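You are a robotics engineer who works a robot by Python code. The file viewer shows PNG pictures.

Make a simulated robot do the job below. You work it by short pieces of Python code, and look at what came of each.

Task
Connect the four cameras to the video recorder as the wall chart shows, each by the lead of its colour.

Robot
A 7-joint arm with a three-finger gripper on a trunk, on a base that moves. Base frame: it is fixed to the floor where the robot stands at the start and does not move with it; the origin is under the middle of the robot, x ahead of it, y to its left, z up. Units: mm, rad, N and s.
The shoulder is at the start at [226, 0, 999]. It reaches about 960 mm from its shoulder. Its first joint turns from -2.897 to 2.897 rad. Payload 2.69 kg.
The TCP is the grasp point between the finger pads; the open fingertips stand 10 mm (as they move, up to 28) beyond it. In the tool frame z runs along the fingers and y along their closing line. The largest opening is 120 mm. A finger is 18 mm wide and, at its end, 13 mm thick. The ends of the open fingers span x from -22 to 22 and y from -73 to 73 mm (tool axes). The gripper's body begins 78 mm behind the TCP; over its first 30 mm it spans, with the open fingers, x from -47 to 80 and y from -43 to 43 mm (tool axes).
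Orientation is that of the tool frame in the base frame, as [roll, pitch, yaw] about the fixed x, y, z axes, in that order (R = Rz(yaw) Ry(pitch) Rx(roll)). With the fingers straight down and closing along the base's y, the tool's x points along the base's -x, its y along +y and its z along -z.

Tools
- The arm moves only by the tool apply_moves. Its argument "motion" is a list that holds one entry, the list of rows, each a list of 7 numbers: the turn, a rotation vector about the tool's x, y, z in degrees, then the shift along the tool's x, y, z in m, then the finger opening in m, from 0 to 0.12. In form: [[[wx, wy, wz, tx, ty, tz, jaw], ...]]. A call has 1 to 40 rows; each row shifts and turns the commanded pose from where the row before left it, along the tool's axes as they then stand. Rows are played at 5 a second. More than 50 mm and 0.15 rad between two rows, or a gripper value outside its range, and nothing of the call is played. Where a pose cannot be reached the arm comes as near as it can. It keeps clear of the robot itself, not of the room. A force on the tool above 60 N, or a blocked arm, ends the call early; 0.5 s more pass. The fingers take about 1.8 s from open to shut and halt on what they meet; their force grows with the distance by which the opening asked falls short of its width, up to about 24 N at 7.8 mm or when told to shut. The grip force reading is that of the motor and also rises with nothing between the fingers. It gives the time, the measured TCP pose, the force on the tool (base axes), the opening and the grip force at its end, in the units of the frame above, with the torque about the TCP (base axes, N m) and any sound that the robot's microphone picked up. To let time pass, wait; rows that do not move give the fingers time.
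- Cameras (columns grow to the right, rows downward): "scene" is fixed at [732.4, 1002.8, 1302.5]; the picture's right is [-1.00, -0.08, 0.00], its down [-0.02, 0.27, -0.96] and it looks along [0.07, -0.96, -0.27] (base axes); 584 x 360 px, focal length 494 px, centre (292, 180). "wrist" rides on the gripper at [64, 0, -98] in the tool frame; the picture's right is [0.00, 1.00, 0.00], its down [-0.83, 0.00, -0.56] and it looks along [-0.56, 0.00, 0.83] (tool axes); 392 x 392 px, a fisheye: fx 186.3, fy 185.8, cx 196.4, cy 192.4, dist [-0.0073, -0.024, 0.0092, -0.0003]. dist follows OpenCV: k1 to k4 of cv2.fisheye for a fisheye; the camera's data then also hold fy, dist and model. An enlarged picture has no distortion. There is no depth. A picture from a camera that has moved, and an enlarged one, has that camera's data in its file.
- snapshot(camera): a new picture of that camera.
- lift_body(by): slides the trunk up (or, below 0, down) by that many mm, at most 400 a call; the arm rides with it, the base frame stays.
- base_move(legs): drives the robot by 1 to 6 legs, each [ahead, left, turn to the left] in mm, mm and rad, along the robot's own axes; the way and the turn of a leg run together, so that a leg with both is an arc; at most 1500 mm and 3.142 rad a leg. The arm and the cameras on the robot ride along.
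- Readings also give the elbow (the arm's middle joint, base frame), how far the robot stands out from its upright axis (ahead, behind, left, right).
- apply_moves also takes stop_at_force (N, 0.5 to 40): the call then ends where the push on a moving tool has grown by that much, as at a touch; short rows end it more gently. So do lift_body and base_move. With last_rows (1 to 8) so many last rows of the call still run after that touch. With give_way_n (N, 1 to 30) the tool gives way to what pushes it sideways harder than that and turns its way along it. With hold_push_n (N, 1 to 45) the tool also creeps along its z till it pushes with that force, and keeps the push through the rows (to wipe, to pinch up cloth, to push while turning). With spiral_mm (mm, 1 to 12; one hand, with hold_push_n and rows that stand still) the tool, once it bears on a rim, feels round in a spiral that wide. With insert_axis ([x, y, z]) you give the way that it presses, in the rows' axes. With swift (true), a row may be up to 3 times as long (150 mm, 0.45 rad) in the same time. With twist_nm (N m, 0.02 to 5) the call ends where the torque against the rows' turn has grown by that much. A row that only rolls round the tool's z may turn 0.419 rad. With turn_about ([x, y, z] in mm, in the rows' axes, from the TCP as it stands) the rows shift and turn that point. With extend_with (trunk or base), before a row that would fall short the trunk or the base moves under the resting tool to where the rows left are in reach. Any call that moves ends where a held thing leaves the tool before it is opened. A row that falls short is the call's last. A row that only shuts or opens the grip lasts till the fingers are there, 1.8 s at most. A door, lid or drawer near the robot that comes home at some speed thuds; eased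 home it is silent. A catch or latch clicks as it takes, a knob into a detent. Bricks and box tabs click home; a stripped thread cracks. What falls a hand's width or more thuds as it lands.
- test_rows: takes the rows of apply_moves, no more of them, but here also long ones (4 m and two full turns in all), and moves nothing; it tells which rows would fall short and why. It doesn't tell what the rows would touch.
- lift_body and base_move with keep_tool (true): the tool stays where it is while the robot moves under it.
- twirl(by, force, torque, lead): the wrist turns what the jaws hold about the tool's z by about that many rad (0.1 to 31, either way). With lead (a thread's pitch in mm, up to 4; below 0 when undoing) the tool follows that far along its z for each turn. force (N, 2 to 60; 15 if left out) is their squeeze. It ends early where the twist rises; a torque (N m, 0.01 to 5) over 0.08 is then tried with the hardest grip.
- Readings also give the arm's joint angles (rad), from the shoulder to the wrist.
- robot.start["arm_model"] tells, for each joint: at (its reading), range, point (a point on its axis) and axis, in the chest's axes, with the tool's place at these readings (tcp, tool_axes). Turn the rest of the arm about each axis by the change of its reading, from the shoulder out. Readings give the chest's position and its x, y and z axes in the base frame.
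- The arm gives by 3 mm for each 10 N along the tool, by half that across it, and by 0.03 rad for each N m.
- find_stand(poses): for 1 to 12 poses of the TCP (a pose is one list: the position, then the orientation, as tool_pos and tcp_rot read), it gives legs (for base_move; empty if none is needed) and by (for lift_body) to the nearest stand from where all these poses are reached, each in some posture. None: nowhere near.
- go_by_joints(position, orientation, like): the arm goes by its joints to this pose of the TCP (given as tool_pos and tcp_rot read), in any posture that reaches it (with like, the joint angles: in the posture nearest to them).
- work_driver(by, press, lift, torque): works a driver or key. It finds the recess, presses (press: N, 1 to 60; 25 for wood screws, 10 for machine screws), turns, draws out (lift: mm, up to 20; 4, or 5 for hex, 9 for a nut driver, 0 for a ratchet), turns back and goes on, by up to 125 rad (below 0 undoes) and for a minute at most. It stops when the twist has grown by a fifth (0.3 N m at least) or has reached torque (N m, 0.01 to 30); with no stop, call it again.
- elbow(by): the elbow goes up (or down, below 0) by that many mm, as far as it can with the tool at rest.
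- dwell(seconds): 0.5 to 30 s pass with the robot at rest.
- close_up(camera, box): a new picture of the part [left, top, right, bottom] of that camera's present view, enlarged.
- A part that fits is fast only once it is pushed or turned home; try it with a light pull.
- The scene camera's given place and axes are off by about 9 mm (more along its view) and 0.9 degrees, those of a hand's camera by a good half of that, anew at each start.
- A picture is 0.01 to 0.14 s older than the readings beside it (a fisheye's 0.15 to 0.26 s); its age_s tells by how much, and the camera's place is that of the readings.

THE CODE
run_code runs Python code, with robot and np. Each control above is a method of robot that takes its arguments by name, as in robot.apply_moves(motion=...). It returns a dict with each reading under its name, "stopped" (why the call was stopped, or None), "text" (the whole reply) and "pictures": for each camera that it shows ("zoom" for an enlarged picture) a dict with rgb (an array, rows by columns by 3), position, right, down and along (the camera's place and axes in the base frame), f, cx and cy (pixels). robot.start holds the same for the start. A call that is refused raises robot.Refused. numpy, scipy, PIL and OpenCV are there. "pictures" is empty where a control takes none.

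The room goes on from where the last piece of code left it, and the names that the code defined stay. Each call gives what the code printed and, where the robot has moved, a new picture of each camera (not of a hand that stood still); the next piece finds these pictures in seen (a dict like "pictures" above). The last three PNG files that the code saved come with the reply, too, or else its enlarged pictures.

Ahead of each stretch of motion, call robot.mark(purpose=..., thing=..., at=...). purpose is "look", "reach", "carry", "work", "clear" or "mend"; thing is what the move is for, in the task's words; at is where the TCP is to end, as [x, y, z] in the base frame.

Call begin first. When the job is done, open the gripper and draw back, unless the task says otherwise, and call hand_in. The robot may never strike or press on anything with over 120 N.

Request:
begin()

```text
The code runs in /workdir/runs/start0.
time_s: 0.0
tool_pos: [566.5, -89.3, 1096.9]
tcp_rot: [-3.141, -0.001, -3.141]
wrist_force: [-0.4, -0.1, 1.0]
wrist_torque: [0.0, 0.01, -0.01]
gripper_width: 119.9
finger_force: 0.1
joint angles: [-0.81, 1.972, 0.911, 1.869, 0.932, 2.009, 1.796]
elbow: [466.8, 213.0, 1159.7]
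trunk travel left (down, up): [-576.0, 37.0]
robot x, y, heading: [2.9, 1.1, -0.001]
stands out: [614.0, 306.0, 306.0, 306.0]
chest position: [125.1, -0.3, 999.0]
chest axes: [[1.0, 0.0, 0.0], [0.0, 1.0, 0.0], [0.0, 0.0, 1.0]]
at 0 s; pictures: scene, wrist
```

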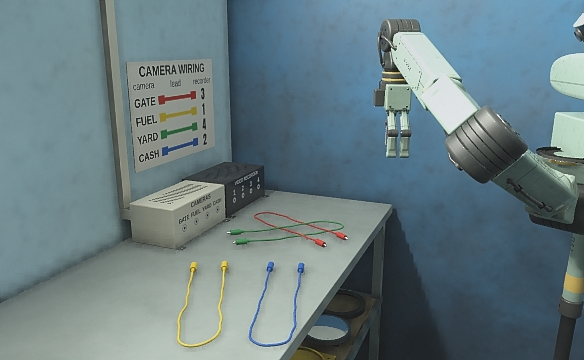

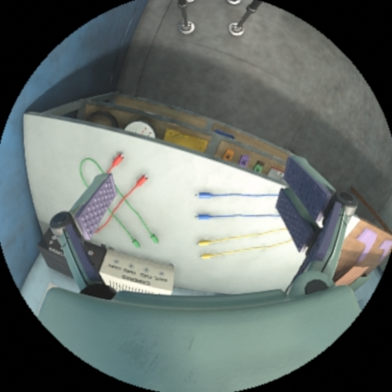

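```python
from PIL import Image
print(robot.start.keys())
for k,v in robot.start.items():
    if k!='pictures': print(k, v)
for c,p in robot.start['pictures'].items():
    print(c,{k:v for k,v in p.items() if k!='rgb'})
z1=robot.close_up(camera='scene',box=[115,50,235,180])
z2=robot.close_up(camera='scene',box=[160,155,280,255])
z3=robot.close_up(camera='scene',box=[215,195,365,265])
for z in (z1,z2,z3):
    p=z['pictures']['zoom']; print(p['rgb'].shape,{k:v for k,v in p.items() if k!='rgb'})
```

```text
dict_keys(['stopped', 'text', 'time_s', 'tool_pos', 'tcp_rot', 'wrist_force', 'wrist_torque', 'gripper_width', 'finger_force', 'joint angles', 'elbow', 'trunk travel left (down, up)', 'robot x, y, heading', 'stands out', 'chest position', 'chest axes', 'pictures', 'arm_model'])
stopped None
text time_s: 0.0
tool_pos: [566.5, -89.3, 1096.9]
tcp_rot: [-3.141, -0.001, -3.141]
wrist_force: [-0.4, -0.1, 1.0]
wrist_torque: [0.0, 0.01, -0.01]
gripper_width: 119.9
finger_force: 0.1
joint angles: [-0.81, 1.972, 0.911, 1.869, 0.932, 2.009, 1.796]
elbow: [466.8, 213.0, 1159.7]
trunk travel left (down, up): [-576.0, 37.0]
robot x, y, heading: [2.9, 1.1, -0.001]
stands out: [614.0, 306.0, 306.0, 306.0]
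chest position: [125.1, -0.3, 999.0]
chest axes: [[1.0, 0.0, 0.0], [0.0, 1.0, 0.0], [0.0, 0.0, 1.0]]
time_s 0.0
tool_pos [566.5, -89.3, 1096.9]
tcp_rot [-3.141, -0.001, -3.141]
wrist_force [-0.4, -0.1, 1.0]
wrist_torque [0.0, 0.01, -0.01]
gripper_width 119.9
finger_force 0.1
joint angles [-0.81, 1.972, 0.911, 1.869, 0.932, 2.009, 1.796]
elbow [466.8, 213.0, 1159.7]
trunk travel left (down, up) [-576.0, 37.0]
robot x, y, heading [2.9, 1.1, -0.001]
stands out [614.0, 306.0, 306.0, 306.0]
chest position [125.1, -0.3, 999.0]
chest axes [[1.0, 0.0, 0.0], [0.0, 1.0, 0.0], [0.0, 0.0, 1.0]]
arm_model {'at': [-0.80896, 1.97222, 0.91054, 1.86995, 0.93218, 2.00852, 1.79507], 'range': [[-2.86234, 2.86234], [-1.15192, 2.16421], [-2.56563, 2.56563], [0.03491, 2.56563], [-2.86234, 2.86234], [-2.00713, 2.00713], [-3.00197, 3.00197]], 'point': [[100.0, 0.0, 100.0], [100.0, 0.0, 0.0], [168.6, 71.9, 42.2], [343.1, 214.4, 160.6], [391.8, 127.7, 228.5], [441.0, -88.4, 332.4], [441.0, -88.5, 262.4]], 'axis': [[0.0, 0.0, -1.0], [0.7236, -0.6902, 0.0], [0.6353, 0.6661, 0.3908], [0.6568, -0.2, -0.727], [0.2009, -0.8829, 0.4244], [0.9751, 0.2218, 0.0], [0.0002, -0.0005, -1.0]], 'slides': [False, False, False, False, False, False, False], 'tcp': [441.0, -88.6, 97.0], 'tool_axes': [[-1.0, 0.0006, -0.0002], [0.0006, 1.0, -0.0005], [0.0002, -0.0005, -1.0]]}
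scene {'position': array([ 732.4, 1002.8, 1302.5]), 'right': array([-0.997 , -0.0775,  0.    ]), 'down': array([-0.0211,  0.2717, -0.9621]), 'along': array([ 0.0746, -0.9593, -0.2725]), 'f': 494.5, 'cx': 292.0, 'cy': 180.0, 'age_s': 0.022}
wrist {'position': array([ 504.1,  -89.2, 1194.3]), 'right': array([-0.0035,  1.    , -0.0011]), 'down': array([0.8312, 0.0036, 0.5559]), 'along': array([ 0.5558,  0.0011, -0.8312]), 'f': 186.3, 'cx': 196.4, 'cy': 192.4, 'fy': 185.8, 'dist': array([-0.0073, -0.024 ,  0.0092, -0.0003]), 'model': 'fisheye', 'age_s': 0.199}
(360, 584, 3) {'position': array([ 732.4, 1002.8, 1302.5]), 'right': array([-0.997 , -0.0775,  0.    ]), 'down': array([-0.0211,  0.2717, -0.9621]), 'along': array([ 0.0746, -0.9593, -0.2725]), 'f': 1369.5, 'cx': 616.0, 'cy': 360.0, 'age_s': 0.022}
(360, 584, 3) {'position': array([ 732.4, 1002.8, 1302.5]), 'right': array([-0.997 , -0.0775,  0.    ]), 'down': array([-0.0211,  0.2717, -0.9621]), 'along': array([ 0.0746, -0.9593, -0.2725]), 'f': 1780.4, 'cx': 551.2, 'cy': 90.0, 'age_s': 0.022}
(360, 584, 3) {'position': array([ 732.4, 1002.8, 1302.5]), 'right': array([-0.997 , -0.0775,  0.    ]), 'down': array([-0.0211,  0.2717, -0.9621]), 'along': array([ 0.0746, -0.9593, -0.2725]), 'f': 1925.4, 'cx': 299.8, 'cy': -14.7, 'age_s': 0.022}
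at 0 s; pictures: 002_zoom.png, 003_zoom.png, 004_zoom.png
```

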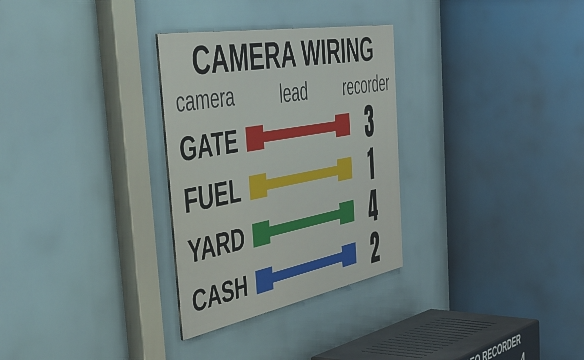

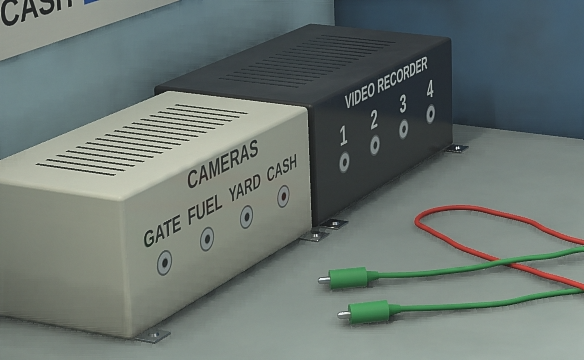

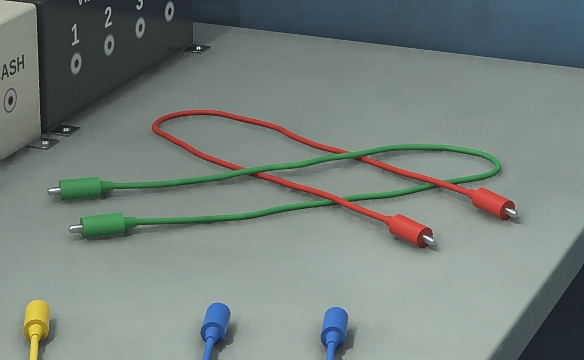

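```python
import cv2
def zoom(cam,box,name=None,scale=2):
    p=robot.close_up(camera=cam,box=box)['pictures']['zoom']
    if name:
        im=Image.fromarray(p['rgb']); im=im.resize((im.width*scale,im.height*scale),Image.BICUBIC); im.save(name)
    return p
za=zoom('scene',[265,210,345,255],'a.png')
zb=zoom('scene',[170,250,320,355],'b.png')
zc=zoom('wrist',[70,140,180,260],'c.png')
for p in (za,zb,zc): print(p['rgb'].shape,{k:v for k,v in p.items() if k!='rgb'})
```

```text
(360, 584, 3) {'position': array([ 732.4, 1002.8, 1302.5]), 'right': array([-0.997 , -0.0775,  0.    ]), 'down': array([-0.0211,  0.2717, -0.9621]), 'along': array([ 0.0746, -0.9593, -0.2725]), 'f': 3610.2, 'cx': 197.1, 'cy': -203.2, 'age_s': 0.022}
(360, 584, 3) {'position': array([ 732.4, 1002.8, 1302.5]), 'right': array([-0.997 , -0.0775,  0.    ]), 'down': array([-0.0211,  0.2717, -0.9621]), 'along': array([ 0.0746, -0.9593, -0.2725]), 'f': 1695.6, 'cx': 453.1, 'cy': -240.0, 'age_s': 0.022}
(392, 392, 3) {'position': array([ 504.1,  -89.2, 1194.3]), 'right': array([-0.0035,  1.    , -0.0011]), 'down': array([0.8312, 0.0036, 0.5559]), 'along': array([ 0.5558,  0.0011, -0.8312]), 'f': 479.0, 'cx': 425.2, 'cy': 168.4, 'age_s': 0.199}
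at 0 s; pictures: a.png, b.png, c.png
```

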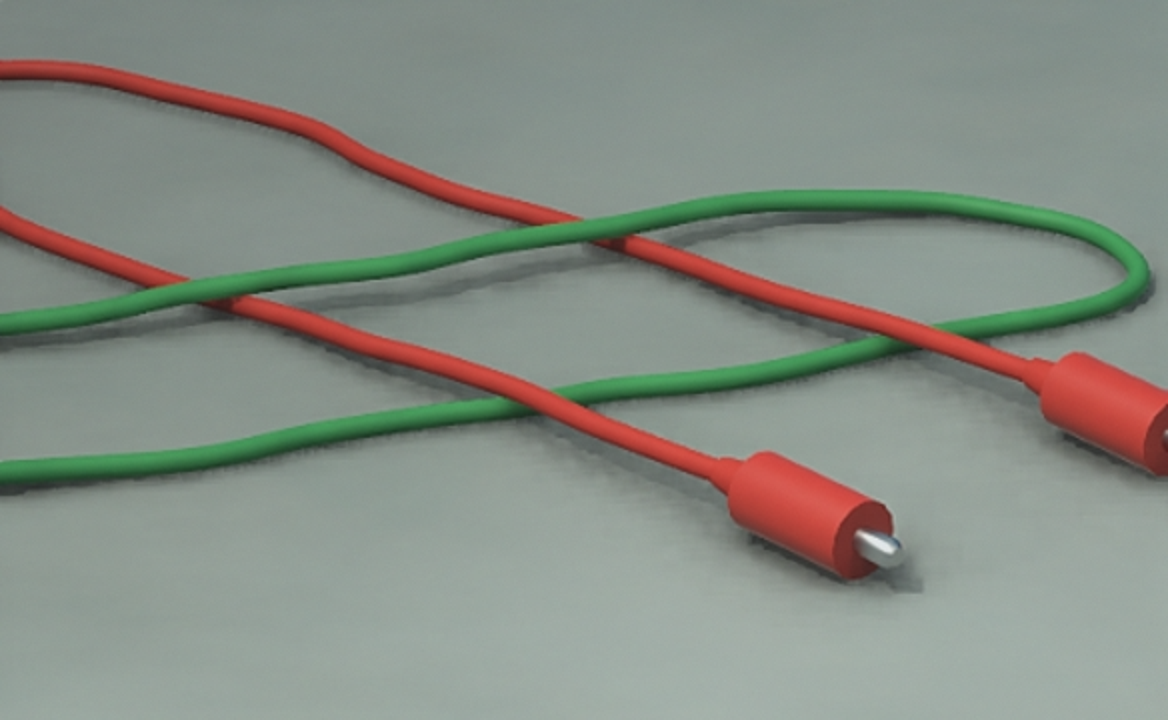

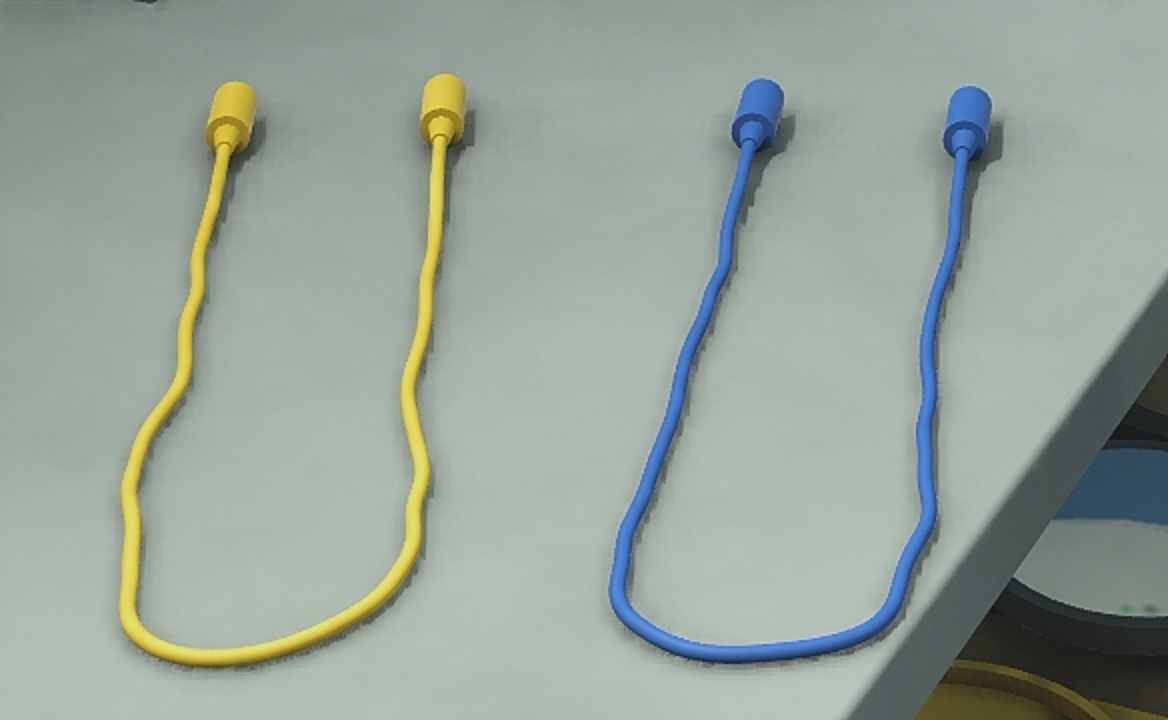

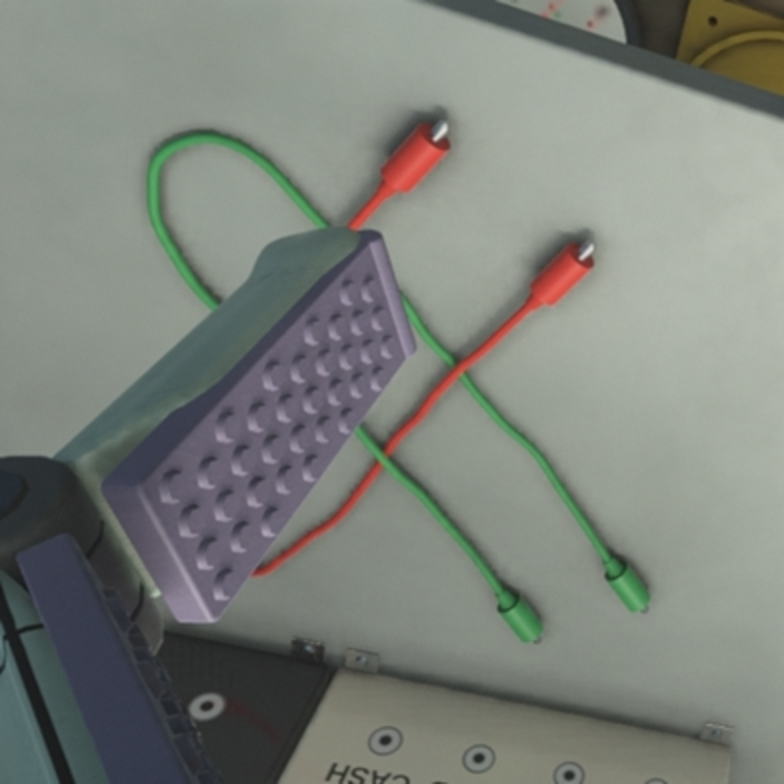

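```python
from scipy.spatial.transform import Rotation as Rot
S1=zoom('scene',[165,190,245,250],'a.png')
S2=zoom('scene',[210,165,290,225],'b.png')
W1=zoom('wrist',[40,225,180,305],'c.png',3)
for p in (S1,S2,W1): print(p['rgb'].shape,{k:v for k,v in p.items() if k!='rgb'})
```

```text
(360, 584, 3) {'position': array([ 732.4, 1002.8, 1302.5]), 'right': array([-0.997 , -0.0775,  0.    ]), 'down': array([-0.0211,  0.2717, -0.9621]), 'along': array([ 0.0746, -0.9593, -0.2725]), 'f': 2967.3, 'cx': 814.0, 'cy': -60.0, 'age_s': 0.022}
(360, 584, 3) {'position': array([ 732.4, 1002.8, 1302.5]), 'right': array([-0.997 , -0.0775,  0.    ]), 'down': array([-0.0211,  0.2717, -0.9621]), 'along': array([ 0.0746, -0.9593, -0.2725]), 'f': 2967.3, 'cx': 544.0, 'cy': 90.0, 'age_s': 0.022}
(392, 392, 3) {'position': array([ 504.1,  -89.2, 1194.3]), 'right': array([-0.0035,  1.    , -0.0011]), 'down': array([0.8312, 0.0036, 0.5559]), 'along': array([ 0.5558,  0.0011, -0.8312]), 'f': 286.5, 'cx': 417.3, 'cy': 19.7, 'age_s': 0.199}
at 0 s; pictures: a.png, b.png, c.png
```

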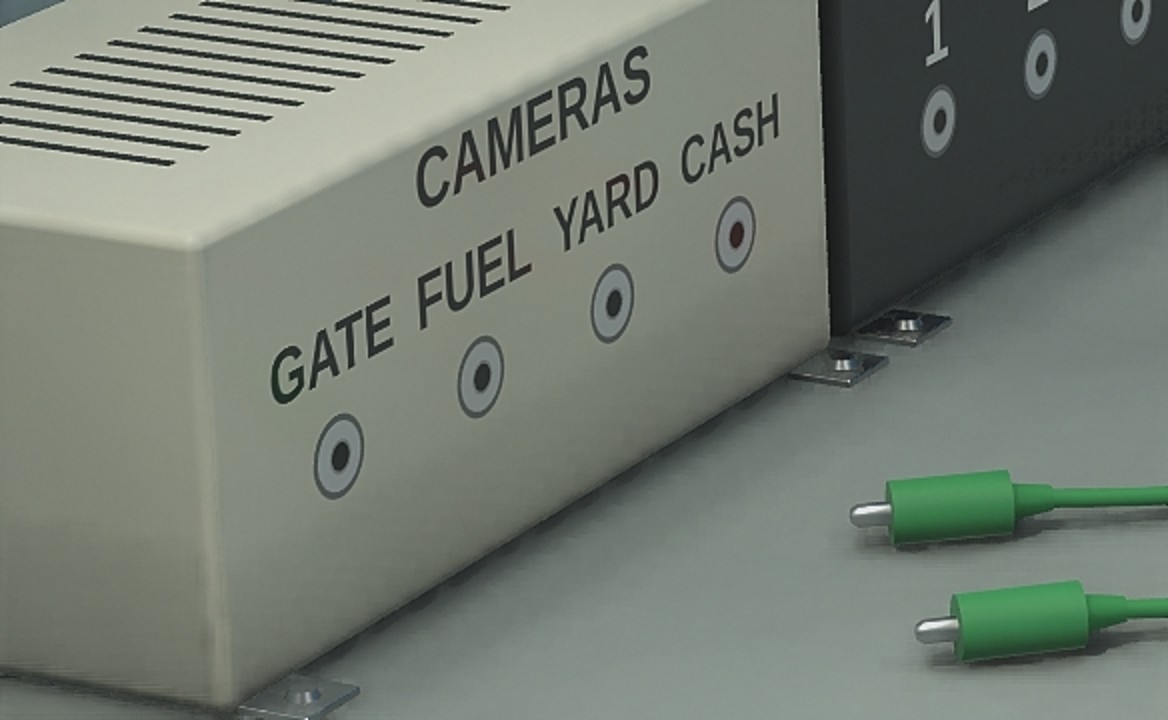

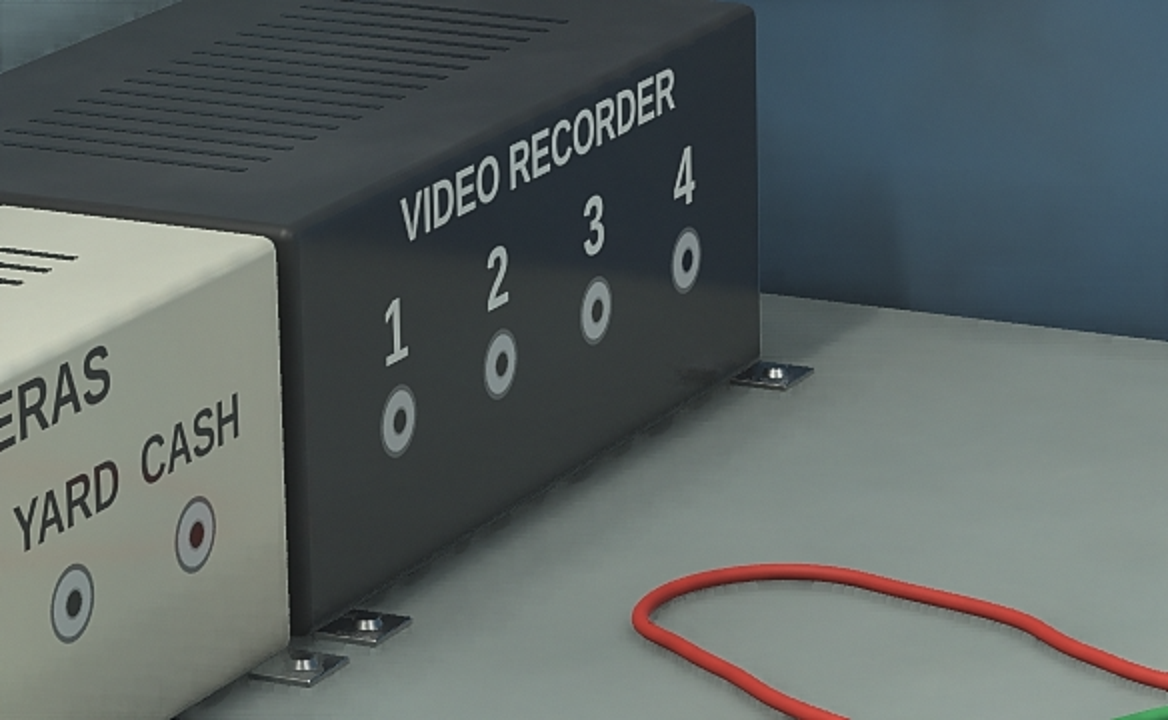

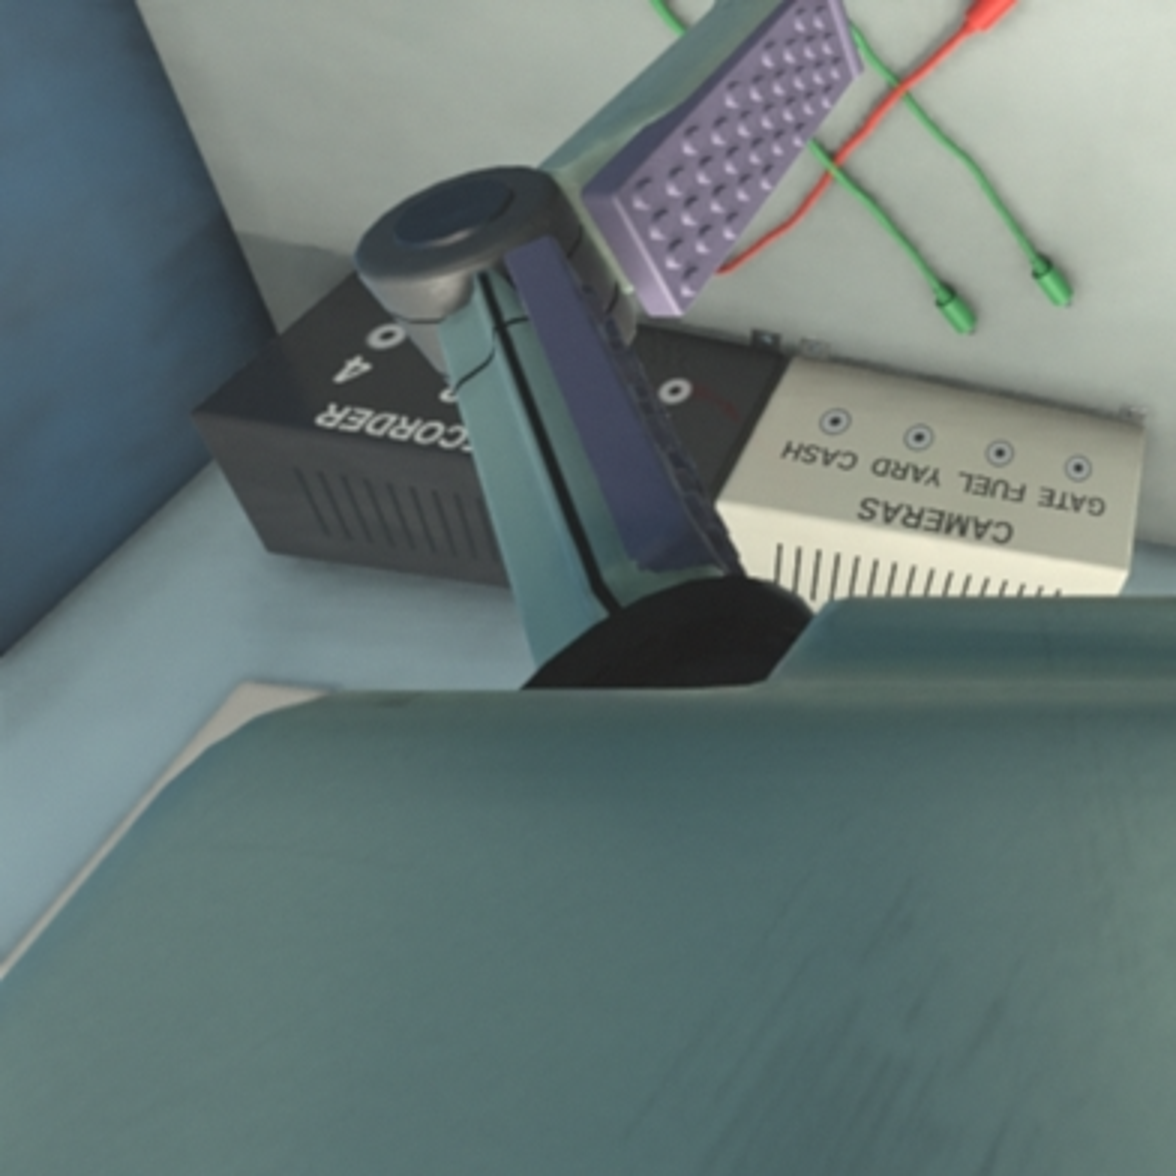

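```python
def ray(p,u,v):
    if p.get('model')=='fisheye':
        K=np.array([[p['f'],0,p['cx']],[0,p['fy'],p['cy']],[0,0,1]])
        xd,yd=(u-p['cx'])/p['f'],(v-p['cy'])/p['fy']
        td=np.hypot(xd,yd); t=td; k=p['dist']
        for _ in range(30):
            t=t-(t*(1+k[0]*t**2+k[1]*t**4+k[2]*t**6+k[3]*t**8)-td)/(1+3*k[0]*t**2+5*k[1]*t**4+7*k[2]*t**6+9*k[3]*t**8)
        c=np.array([np.sin(t)*xd/td,np.sin(t)*yd/td,np.cos(t)])
    else:
        c=np.array([(u-p['cx'])/p['f'],(v-p['cy'])/p['f'],1.0]); c/=np.linalg.norm(c)
    d=c[0]*p['right']+c[1]*p['down']+c[2]*p['along']
    return np.array(p['position'],float),d/np.linalg.norm(d)
def tri(rays):
    A=np.zeros((3,3));b=np.zeros(3)
    for o,d in rays:
        M=np.eye(3)-np.outer(d,d);A+=M;b+=M@o
    X=np.linalg.solve(A,b)
    return X,[float(np.linalg.norm(np.cross(X-o,d))) for o,d in rays]
def onz(r,z):
    o,d=r; return o+d*(z-o[2])/d[2]
np.set_printoptions(precision=2,suppress=True,linewidth=150)
pairs={'GATE':((S1,340,456),(1078,467)),'FUEL':((S1,482,376),(999,452)),'YARD':((S1,613,303),(918,437)),'CASH':((S1,736,234),(834,421)),
'1':((S2,399,421),(675,390)),'4':((S2,687,260),(386,335)),'scrA':((S1,302,692),(1133,411)),'scrB':((S1,842,360),(814,347)),
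'G1':((S1,951,507),(955,314)),'G2':((S1,1021,621),(1053,285))}
for k,((p,u,v),(a,b)) in pairs.items():
    print(k,*tri([ray(p,u/2,v/2),ray(W1,a/3,b/3)]))
print('R2',*tri([ray(za,808/2,515/2),ray(zc,562/2,277/2)]))
print('R1',*tri([ray(za,1122/2,412/2),ray(zc,415/2,160/2)]))
W2=zoom('wrist',[185,180,275,270],'a.png',3)
print({k:v for k,v in W2.items() if k!='rgb'})
G0=zoom('scene',[350,60,450,170],'b.png')
```

```text
GATE [1119.76 -217.81  820.47] [5.826779295317248, 5.826779295317411]
FUEL [1102.86 -275.22  818.74] [6.010401023845199, 6.010401023845194]
YARD [1086.12 -332.58  816.98] [6.404009309017262, 6.404009309017433]
CASH [1069.05 -390.61  815.16] [6.608635498881839, 6.608635498881446]
1 [1037.8  -496.69  811.49] [6.865080538277083, 6.865080538277279]
4 [ 986.28 -678.59  804.58] [7.65047140766471, 7.650471407664762]
scrA [1119.5  -182.    776.27] [3.2464083247672373, 3.2464083247670614]
scrB [1049.11 -420.36  768.73] [4.424060455734827, 4.42406045573513]
G1 [ 998.31 -300.52  778.07] [5.229682763183056, 5.229682763182923]
G2 [ 967.6  -226.25  779.78] [3.821919396994264, 3.821919396994251]
R2 [ 750.77 -235.4   774.66] [1.639322322172256, 1.6393223221723716]
R1 [ 690.48 -296.38  771.32] [3.1094865932767157, 3.109486593276753]
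{'position': array([ 504.1,  -89.2, 1194.3]), 'right': array([-0.,  1., -0.]), 'down': array([0.83, 0.  , 0.56]), 'along': array([ 0.56,  0.  , -0.83]), 'f': 714.2, 'cx': 46.7, 'cy': 50.5, 'age_s': 0.199}
at 0 s; pictures: a.png, b.png
```

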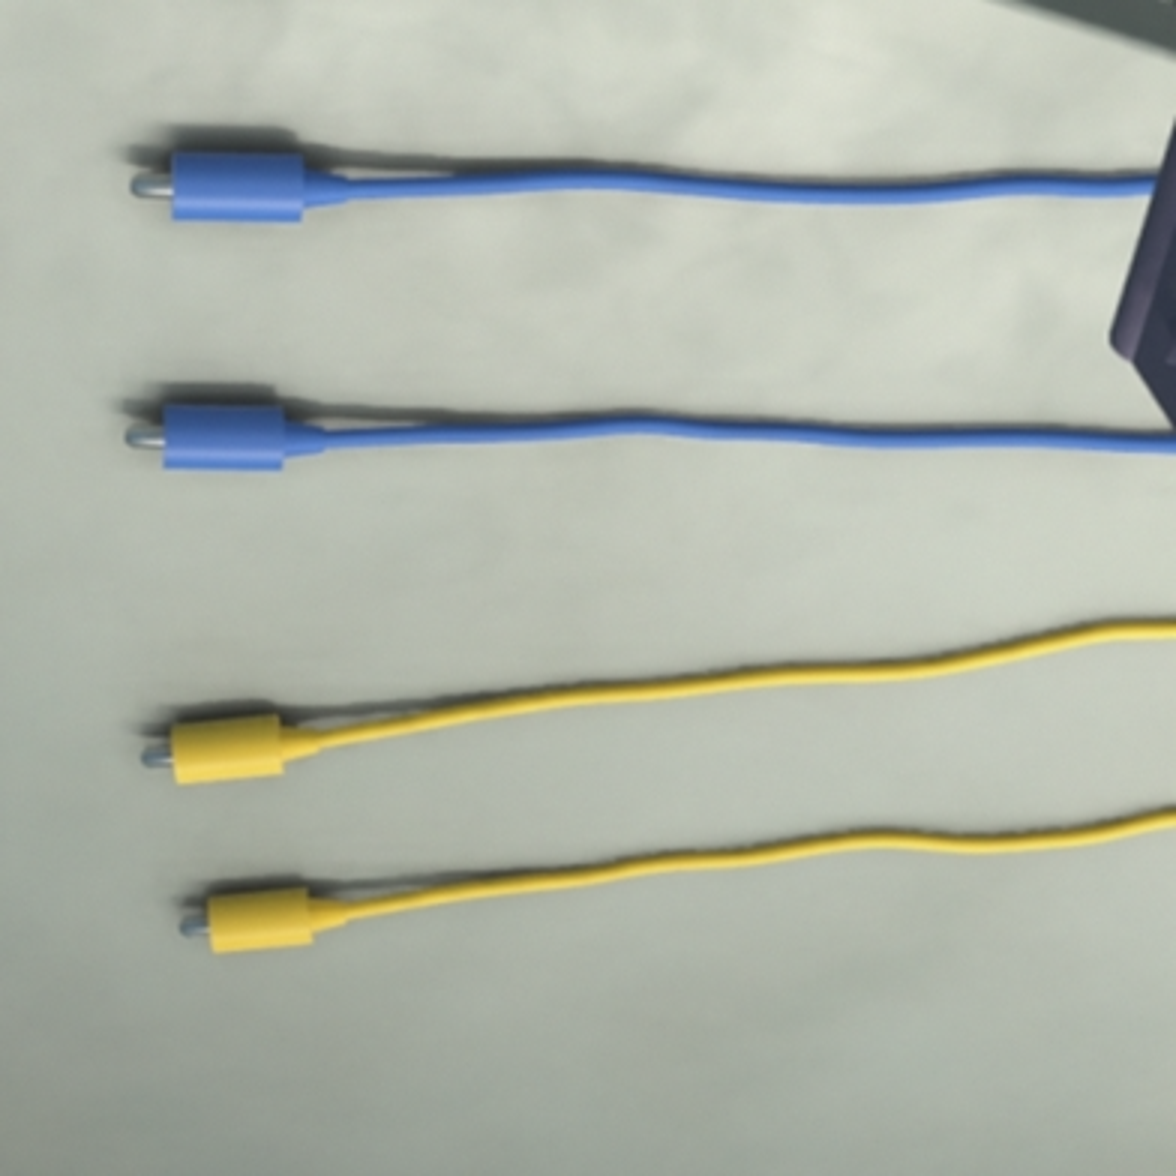

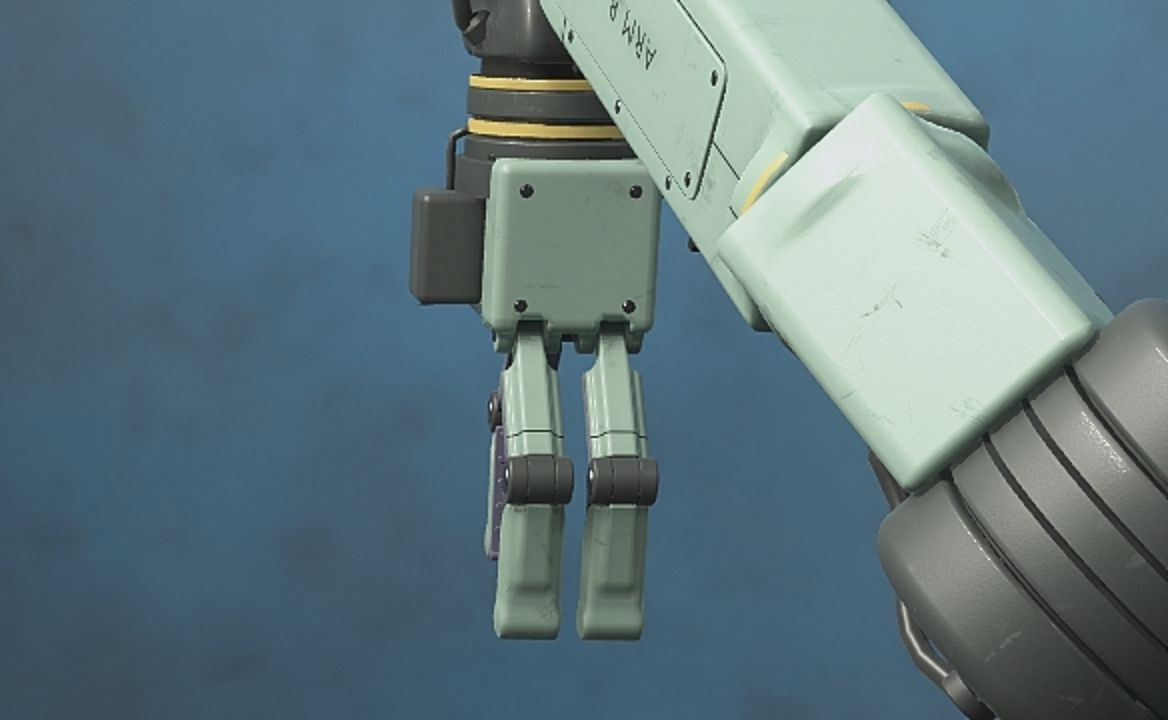

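```python
from scipy.optimize import least_squares
def camR(p):
    M=np.array([p['right'],p['down'],p['along']],float).T
    U,_,Vt=np.linalg.svd(M); return U@Vt
def isscene(p): return np.linalg.norm(np.array(p['position'])-[732.4,1002.8,1302.5])<1
CAL={'s':np.zeros(6),'w':np.zeros(6)}
def corr(p,cal=None):
    cal=cal or CAL
    d=cal['s'] if isscene(p) else cal['w']
    R=camR(p); q=dict(p)
    q['position']=np.array(p['position'])+R@d[:3]
    R2=R@Rot.from_rotvec(np.radians(d[3:])).as_matrix()
    q['right'],q['down'],q['along']=R2.T
    return q
def proj(p,X):
    X=np.atleast_2d(X); R=np.array([p['right'],p['down'],p['along']]).T
    c=(X-p['position'])@R
    if p.get('model')=='fisheye':
        r=np.hypot(c[:,0],c[:,1]); t=np.arctan2(r,c[:,2]);k=p['dist']
        td=t*(1+k[0]*t**2+k[1]*t**4+k[2]*t**6+k[3]*t**8)
        return np.c_[p['cx']+p['f']*td*c[:,0]/r,p['cy']+p['fy']*td*c[:,1]/r]
    return np.c_[p['cx']+p['f']*c[:,0]/c[:,2],p['cy']+p['f']*c[:,1]/c[:,2]]
SOCK=['GATE','FUEL','YARD','CASH','1','2','3','4']
OBS=[]
for k,((p,u,v),(a,b)) in pairs.items():
    OBS+= [(k,p,u/2,v/2),(k,W1,a/3,b/3)]
OBS+=[('2',S2,501,364),][:0]+[('2',S2,501/2,364/2),('3',S2,597/2,310/2)]
OBS+=[('R2',za,808/2,515/2),('R2',zc,562/2,277/2),('R1',za,1122/2,412/2),('R1',zc,415/2,160/2)]
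OBS+=[('Y1',zb,231/2,117/2),('Y1',W2,260/3,920/3),('Y2',zb,443/2,109/2),('Y2',W2,228/3,749/3),('B1',zb,758/2,114/2),('B1',W2,224/3,437/3),('B2',zb,968/2,122/2),('B2',W2,238/3,187/3)]
PL=['G1','G2','R1','R2','Y1','Y2','B1','B2']
def unpack0(x):
    cal={'s':x[:6],'w':x[6:12]}; g=x[12:15]; yaw=x[15]; sp,gap=x[16:18]; zp=x[18]; zs=x[19]
    t=np.array([-np.sin(yaw),np.cos(yaw),0]); P={}
    for i,k in enumerate(SOCK): P[k]=g-t*(sp*i+(gap if i>3 else 0))
    for i,k in enumerate(PL): P[k]=np.r_[x[20+2*i:22+2*i],zp]
    for i,k in enumerate(['scrA','scrB']): P[k]=np.r_[x[36+2*i:38+2*i],zs]
    return cal,P
def res0(x):
    cal,P=unpack0(x); r=[]
    for k,p,u,v in OBS:
        e=(proj(corr(p,cal),P[k])[0]-[u,v])/p['f']
        r+=list(e/(0.0004 if isscene(p) else 0.002))
    r+=list(x[:3]/6)+list(x[3:6]/0.55)+list(x[6:9]/3)+list(x[9:12]/0.3)
    return np.array(r)
x0=np.r_[np.zeros(12),1120,-218,815,-0.28,60,50,775,770]
for k in PL+['scrA','scrB']:
    x0=np.r_[x0,tri([ray(p,u,v) for kk,p,u,v in OBS if kk==k])[0][:2]]
s=least_squares(res0,x0); cal,P=unpack0(s.x); print(s.cost,cal,s.x[12:20],np.degrees(s.x[15]))
CAL.update(cal)
yaw0=s.x[15]; N=np.array([np.cos(yaw0),np.sin(yaw0),0]);T=np.array([-np.sin(yaw0),np.cos(yaw0),0])
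for k in P: print(k,P[k],round(P[k]@N),round(P[k]@T))
zp=s.x[18]
W2c=corr(W2)
for nm,(u,v) in dict(tip=(130,187),front=(172,187),rear=(304,187),boot=(348,188),top=(238,153),bot=(238,221)).items(): print(nm,onz(ray(W2c,u/3,v/3),zp))
sc=corr(robot.start['pictures']['scene'])
for nm,(u,v) in dict(corner=(391,205),edge=(281,359),far=(270,190),back=(0,301),yU=(195,346),bU=(268,345),gU=(342,226),rU=(257,214)).items():
    X=onz(ray(sc,u,v),zp-9); print(nm,X,round(X@N),round(X@T))
```

```text
10.562843833114998 {'s': array([ 5.72, -3.21, -2.2 ,  0.86,  0.67,  0.09]), 'w': array([-0.2 ,  0.69,  1.57, -0.02, -0.02,  0.09])} [1092.64 -213.56  842.95   -0.33   56.42   45.74  805.96  800.56] -18.962301565777803
GATE [1092.64 -213.56  842.95] 1103 153
FUEL [1074.31 -266.92  842.95] 1103 97
YARD [1055.98 -320.27  842.95] 1103 40
CASH [1037.64 -373.63  842.95] 1103 -16
1 [1004.45 -470.25  842.95] 1103 -118
2 [ 986.11 -523.61  842.95] 1103 -175
3 [ 967.78 -576.96  842.95] 1103 -231
4 [ 949.45 -630.32  842.95] 1103 -288
G1 [ 970.28 -288.46  805.96] 1011 42
G2 [ 942.17 -219.05  805.96] 962 99
R1 [ 673.   -278.02  805.96] 727 -44
R2 [ 731.47 -223.74  805.96] 764 26
Y1 [1028.74  -54.16  805.96] 991 283
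Y2 [957.12 -65.33 805.96] 926 249
B1 [847.79 -68.88 805.96] 824 210
B2 [775.11 -67.51 805.96] 755 188
scrA [1093.44 -179.25  800.56] 1092 186
scrB [1017.64 -400.25  800.56] 1092 -48
tip [774.28 -91.25 805.96]
front [774.25 -82.01 805.96]
rear [774.18 -52.97 805.96]
boot [774.43 -43.28 805.96]
top [765.21 -67.74 805.96]
bot [783.42 -67.24 805.96]
corner [ 498.22 -598.42  796.96] 666 -404
edge [792.59 275.03 796.96] 660 518
far [ 923.37 -750.2   796.96] 1117 -409
back [1392.82  117.03  796.96] 1279 563
yU [947.55 247.69 796.96] 816 542
bU [819.17 235.87 796.96] 698 489
gU [ 668.94 -383.12  796.96] 757 -145
rU [ 934.68 -474.25  796.96] 1038 -145
at 0 s; pictures: none, as the robot has not moved
```

```python
def pose(r): return np.array(r['tool_pos'],float),Rot.from_euler('xyz',r['tcp_rot']).as_matrix()
p0,R0=pose(robot.start)
KNOWN=[(p0+R0@np.array([0,72,10]),G0,568/2,638/2,1.5)]
for c in ({'s':np.zeros(6),'w':np.zeros(6)},CAL):
    print(proj(corr(G0,c),[p0+R0@np.array([x,72,10]) for x in (-22,0,22)])*2)
def res1(x):
    cal,P=unpack0(x); r=list(res0(x))
    for X,p,u,v,sg in KNOWN: r+=list((proj(corr(p,cal),X)[0]-[u,v])/sg)
    return np.array(r)
s=least_squares(res1,x0,loss='soft_l1'); cal,P=unpack0(s.x); print(s.cost,cal,s.x[12:20],np.degrees(s.x[15]))
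print(np.sqrt(np.diag(np.linalg.inv(s.jac.T@s.jac)))[:20])
rr=res1(s.x)
for i,o in enumerate(OBS): print(o[0],isscene(o[1]),rr[2*i:2*i+2],end='; ')
CAL.update(cal)
yaw0=s.x[15]; N=np.array([np.cos(yaw0),np.sin(yaw0),0]);T=np.array([-np.sin(yaw0),np.cos(yaw0),0])
print()
for k in P: print(k,P[k],round(P[k]@N),round(P[k]@T))
zp=s.x[18]
sc=corr(robot.start['pictures']['scene'])
for nm,(u,v) in dict(corner=(391,205),edge=(281,359),far=(270,190),back=(0,301),yU=(195,346),bU=(268,345),gU=(342,226),rU=(257,214)).items():
    X=onz(ray(sc,u,v),zp-9); print(nm,X,round(X@N),round(X@T))
Image.fromarray(robot.start['pictures']['wrist']['rgb']).resize((1176,1176),Image.BICUBIC).save('a.png')
Image.fromarray(robot.start['pictures']['scene']['rgb']).resize((1168,720),Image.BICUBIC).save('b.png')
```

```text
[[578.88 575.37]
 [649.28 576.42]
 [719.9  577.48]]
[[519.18 634.21]
 [588.99 635.2 ]
 [658.99 636.19]]
9.563685681182339 {'s': array([13.87, -4.14, -0.94,  0.87,  0.58,  0.13]), 'w': array([ 0.51, -2.79, -1.6 ,  0.02, -0.07,  0.05])} [1085.89 -212.77  844.81   -0.33   56.28   45.62  807.74  802.8 ] -18.899848216240038
[6.89 2.58 6.03 0.14 0.35 0.14 3.04 2.26 2.42 0.22 0.25 0.26 3.83 4.97 2.58 0.01 0.54 1.22 2.47 2.81]
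GATE True [-0.23 -0.09]; GATE False [-0.18 -0.07]; FUEL True [-0.19  0.17]; FUEL False [ 0.14 -0.01]; YARD True [ 0.24 -0.14]; YARD False [ 0.07 -0.25]; CASH True [ 0.23 -0.01]; CASH False [ 0.11 -0.22]; 1 True [ 0.01 -0.06]; 1 False [-0.24  0.17]; 4 True [ 0.01 -0.01]; 4 False [0.1  0.28]; scrA True [0.21 0.37]; scrA False [-0.2  2.3]; scrB True [0.25 0.46]; scrB False [-0.2  1.8]; G1 True [-0.23 -0.78]; G1 False [ 0.41 -1.59]; G2 True [-0.24 -0.38]; G2 False [ 0.21 -1.23]; 2 True [ 0.01 -0.05]; 3 True [-0.06  0.15]; R2 True [-0.16 -0.22]; R2 False [ 0.14 -0.38]; R1 True [-0.31  0.34]; R1 False [-0.17 -0.48]; Y1 True [-0.06 -0.05]; Y1 False [ 0.02 -0.26]; Y2 True [0.   0.16]; Y2 False [-0.17  0.02]; B1 True [0.16 0.06]; B1 False [-0.02  0.52]; B2 True [ 0.19 -0.02]; B2 False [0.04 0.51]; 
GATE [1085.89 -212.77  844.81] 1096 150
FUEL [1067.66 -266.01  844.81] 1096 94
YARD [1049.43 -319.26  844.81] 1096 38
CASH [1031.2  -372.5   844.81] 1096 -18
1 [ 998.2  -468.91  844.81] 1096 -120
2 [ 979.97 -522.15  844.81] 1096 -177
3 [ 961.74 -575.4   844.81] 1096 -233
4 [ 943.51 -628.64  844.81] 1096 -289
G1 [ 963.84 -287.7   807.74] 1005 40
G2 [ 935.74 -218.42  807.74] 956 96
R1 [ 667.36 -277.17  807.74] 721 -46
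R2 [ 725.6  -223.03  807.74] 759 24
Y1 [1022.05  -54.03  807.74] 984 280
Y2 [950.55 -65.14 807.74] 920 246
B1 [841.45 -68.65 807.74] 818 208
B2 [768.94 -67.25 807.74] 749 185
scrA [1086.78 -178.39  802.8 ] 1086 183
scrB [1011.36 -398.78  802.8 ] 1086 -50
corner [ 493.4  -596.43  798.74] 660 -404
edge [785.9  274.62 798.74] 655 514
far [ 917.76 -748.83  798.74] 1111 -411
back [1385.83  116.61  798.74] 1273 559
yU [940.62 247.29 798.74] 810 539
bU [812.47 235.53 798.74] 692 486
gU [ 663.36 -381.97  798.74] 751 -147
rU [ 928.69 -473.37  798.74] 1032 -147
at 0 s; pictures: a.png, b.png
```

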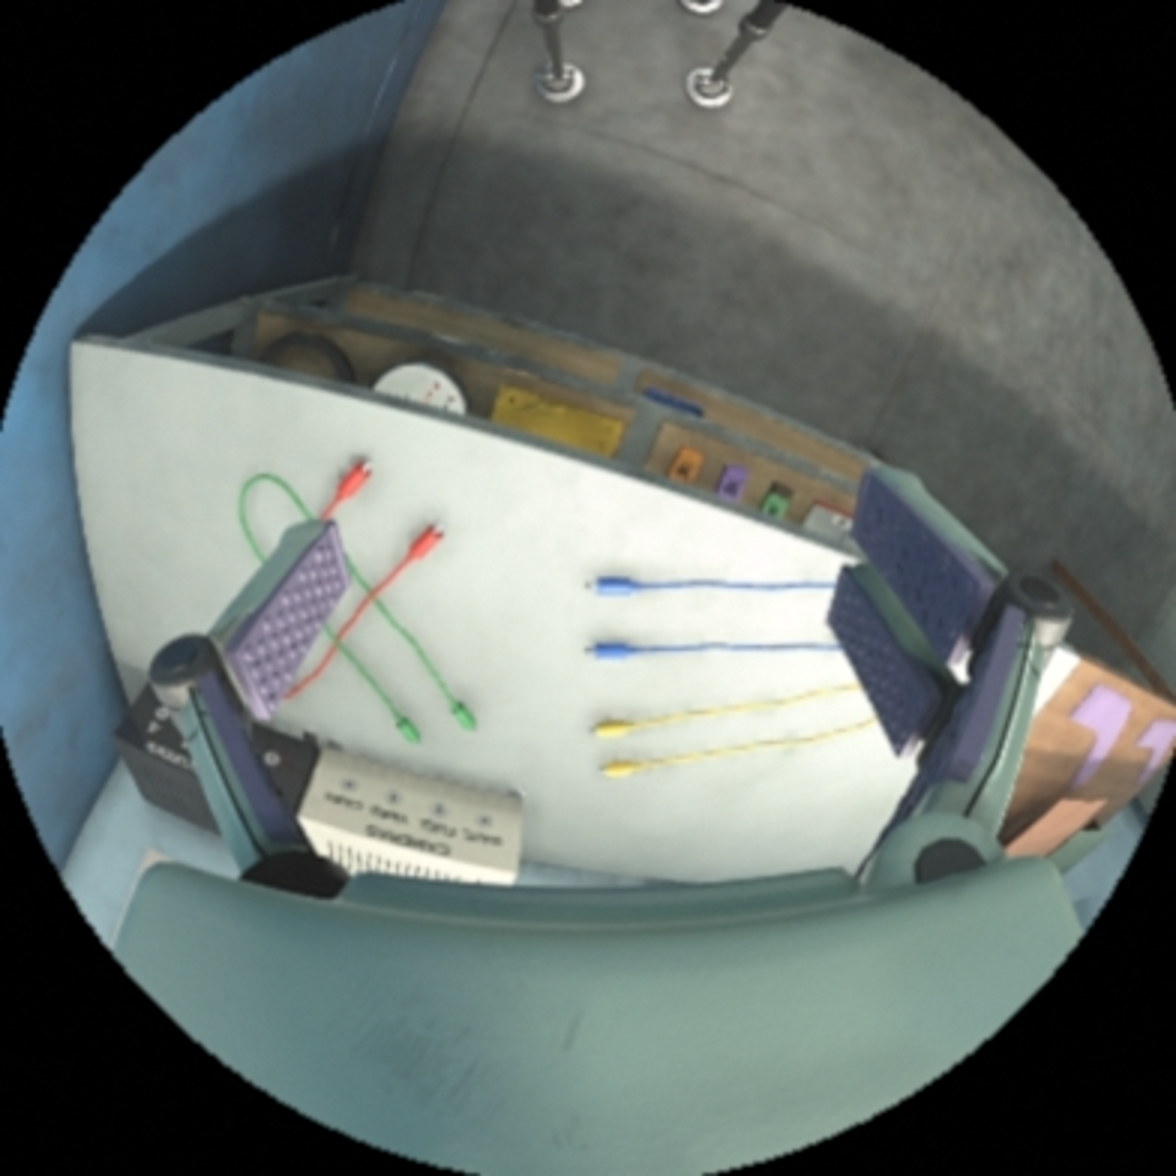

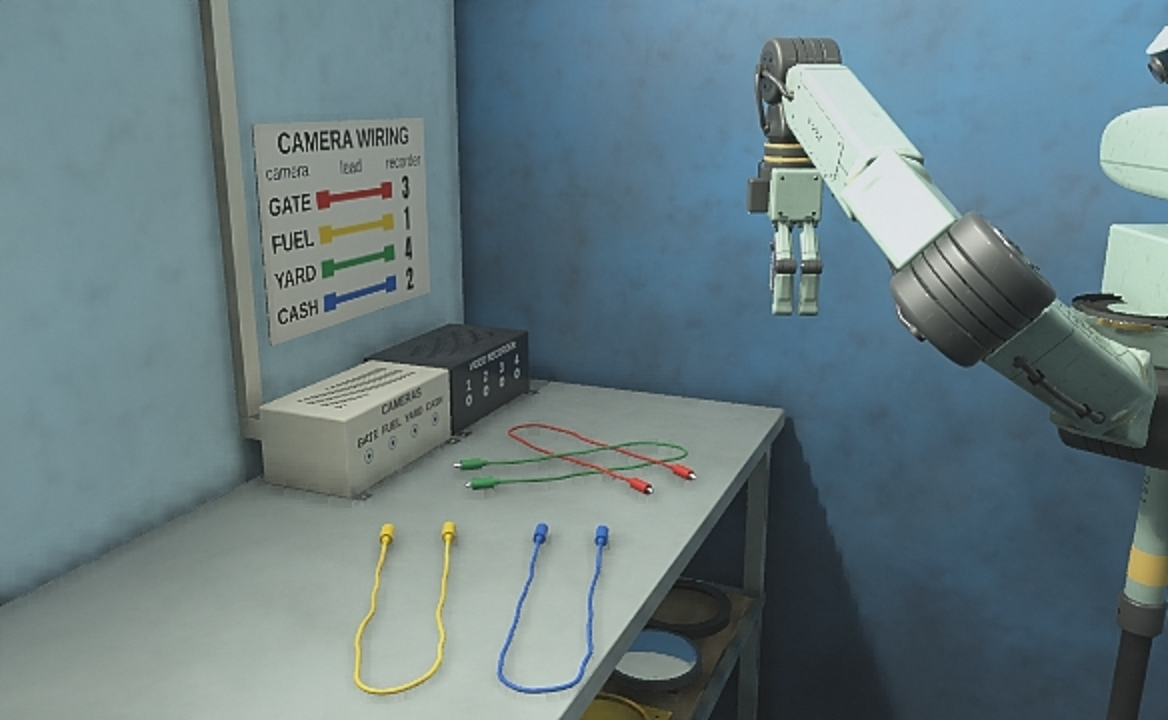

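```python
AM=robot.start['arm_model']; q_at=np.array(AM['at']); QR=np.array(AM['range'])
AX=np.array(AM['axis']); AX/=np.linalg.norm(AX,axis=1)[:,None]; PT=np.array(AM['point'])
def fk(q):
    R=np.eye(3);t=np.zeros(3);pts=[]
    for i in range(7):
        pts.append(R@PT[i]+t)
        Ri=cv2.Rodrigues(AX[i]*(q[i]-q_at[i]))[0]
        t=t+R@(PT[i]-Ri@PT[i]); R=R@Ri
    return R@np.array(AM['tcp'])+t,R@np.array(AM['tool_axes']).T,pts
def Rdown(h):
    # fingers down, tool -x (pin side) along heading h (rad)
    return Rot.from_euler('z',h).as_matrix()@np.diag([-1.,1,-1])
def ik(p,R,chest,hd,q0,w=2.0):
    Rc=Rot.from_euler('z',hd).as_matrix(); pc=Rc.T@(p-chest); Rr=Rc.T@R
    def f(q):
        a,b,_=fk(q); return np.r_[a-pc,300*cv2.Rodrigues(b@Rr.T)[0].ravel(),w*(q-q0)]
    s=least_squares(f,np.clip(q0,QR[:,0]+.011,QR[:,1]-.011),bounds=(QR[:,0]+.01,QR[:,1]-.01))
    return s.x,np.linalg.norm(s.fun[:6]),Rc@fk(s.x)[2][3]+chest
# plug headings
zcc=corr(zc);W2c=corr(W2)
def hd2(p,a,b,sc):
    A=onz(ray(p,a[0]/sc,a[1]/sc),zp);B=onz(ray(p,b[0]/sc,b[1]/sc),zp);d=B-A;return np.arctan2(d[1],d[0])
S1c=corr(S1)
HD=dict(G1=hd2(S1c,(1052,497),(851,516),2),G2=hd2(S1c,(1126,608),(916,632),2),R1=hd2(zcc,(383,195),(444,124),2),R2=hd2(zcc,(530,307),(591,245),2),
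 Y1=hd2(W2c,(345,912),(178,926),3),Y2=hd2(W2c,(320,741),(141,757),3),B1=hd2(W2c,(325,439),(124,436),3),B2=hd2(W2c,(348,188),(130,187),3))
print({k:round(np.degrees(v),1) for k,v in HD.items()},np.degrees(hd2(zcc,(503,592),(539,641),2)),np.degrees(hd2(zcc,(612,559),(645,610),2)))
for rn,rt in ((270,10),):
    chest=N*(rn+125)+T*rt+[0,0,999]
    q=q_at.copy()
    for k in ['G1','4','G2','YARD','R2','GATE','R1','3']:
        h=HD.get(k,yaw0); p=P[k]+[0,0,20]-(N*23 if k in SOCK else 0)
        q,e,el=ik(p,Rdown(h),chest,yaw0,q); print(k,q,round(e,1),round(el@N),round(el@T),round(el[2]))
    for q in (np.array([0.7,1.9,-0.9,1.5,-0.9,1.7,-1.0]),np.array([-0.7,1.9,0.9,1.5,-2.2,-1.7,0.5])):
      for k in ['Y1','FUEL','Y2','1','B1','CASH','B2','2']:
        h=HD.get(k,yaw0); p=P[k]+[0,0,20]-(N*23 if k in SOCK else 0)
        q,e,el=ik(p,Rdown(h),chest,yaw0,q); print(k,q,round(e,1),round(el@N),round(el@T),round(el[2]))
ps=[list(P[k]+[0,0,20]-(N*23 if k in SOCK else 0))+list(Rot.from_matrix(Rdown(HD.get(k,yaw0))).as_euler('xyz')) for k in ['G1','4','G2','YARD','R2','GATE','R1','3','Y1','B2','1','2']]
print(robot.find_stand(poses=[[float(a) for a in p] for p in ps])['text'])
```

```text
{'G1': np.float64(19.1), 'G2': np.float64(21.2), 'R1': np.float64(133.6), 'R2': np.float64(134.5), 'Y1': np.float64(-82.2), 'Y2': np.float64(-82.2), 'B1': np.float64(-90.9), 'B2': np.float64(-90.1)} 16.877622411707264 17.69550590646904
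G1 [-0.94  1.63  1.46  1.75  1.49  1.67  1.66] 0.0 736 279 1025
4 [-0.05  1.7   1.48  1.05  1.5   1.71  2.14] 0.0 853 -7 1048
G2 [-1.14  1.6   1.43  1.91  1.49  1.7   1.66] 0.0 677 322 1015
YARD [-0.77  1.66  1.41  1.44  1.5   1.74  2.46] 0.0 776 234 1038
R2 [-1.43  2.15  1.48  2.56  1.15  1.15 -0.6 ] 3.0 573 300 1200
GATE [-0.93  1.82  1.61  1.36  1.32  1.59  2.71] 0.1 732 269 1085
R1 [-1.14  2.15  1.46  2.56  1.08  1.18 -0.85] 27.1 651 266 1201
3 [-0.21  1.81  1.64  1.19  1.32  1.59  2.16] 0.1 845 47 1083
Y1 [ 0.28  1.71 -1.55  1.55 -1.43  1.59 -0.76] 0.0 847 -54 1050
FUEL [ 0.57  1.71 -1.47  1.41 -1.45  1.69 -2.28] 0.0 814 -153 1053
Y2 [ 0.43  1.76 -1.55  1.85 -1.38  1.54 -0.62] 0.0 831 -104 1068
1 [ 0.92  1.72 -1.49  1.37 -1.44  1.68 -2.67] 0.0 739 -251 1057
B1 [ 0.59  2.   -1.59  2.22 -1.23  1.3  -0.31] 0.1 787 -143 1148
CASH [ 0.78  1.82 -1.6   1.44 -1.32  1.58 -2.49] 0.1 767 -211 1088
B2 [ 0.68  2.15 -1.55  2.43 -1.16  1.15 -0.23] 0.1 751 -150 1198
2 [ 0.97  1.85 -1.66  1.3  -1.28  1.56 -2.83] 0.1 720 -256 1094
Y1 [-1.29  1.67  1.51  1.55 -1.67 -1.63  0.83] 0.0 629 344 1038
FUEL [-0.86  1.78  1.56  1.41 -1.78 -1.62 -0.56] 0.0 750 255 1076
Y2 [-1.44  1.68  1.49  1.85 -1.7  -1.62  0.69] 0.0 578 360 1042
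1 [-0.48  1.8   1.58  1.37 -1.79 -1.61 -0.9 ] 0.0 823 140 1079
B1 [-1.66  1.6   1.4   2.22 -1.7  -1.69  0.69] 0.0 499 371 1016
CASH [-0.68  1.74  1.5   1.44 -1.73 -1.66 -0.77] 0.0 793 206 1061
B2 [-1.79  1.48  1.32  2.43 -1.71 -1.81  0.6 ] 0.0 450 368 975
2 [-0.34  1.67  1.43  1.3  -1.63 -1.74 -0.97] 0.0 844 96 1039
legs: [[300.0, -150.0, 0.0], [0.0, 0.0, -0.262]]
by: -200.0
at 0 s; pictures: scene, wrist
```

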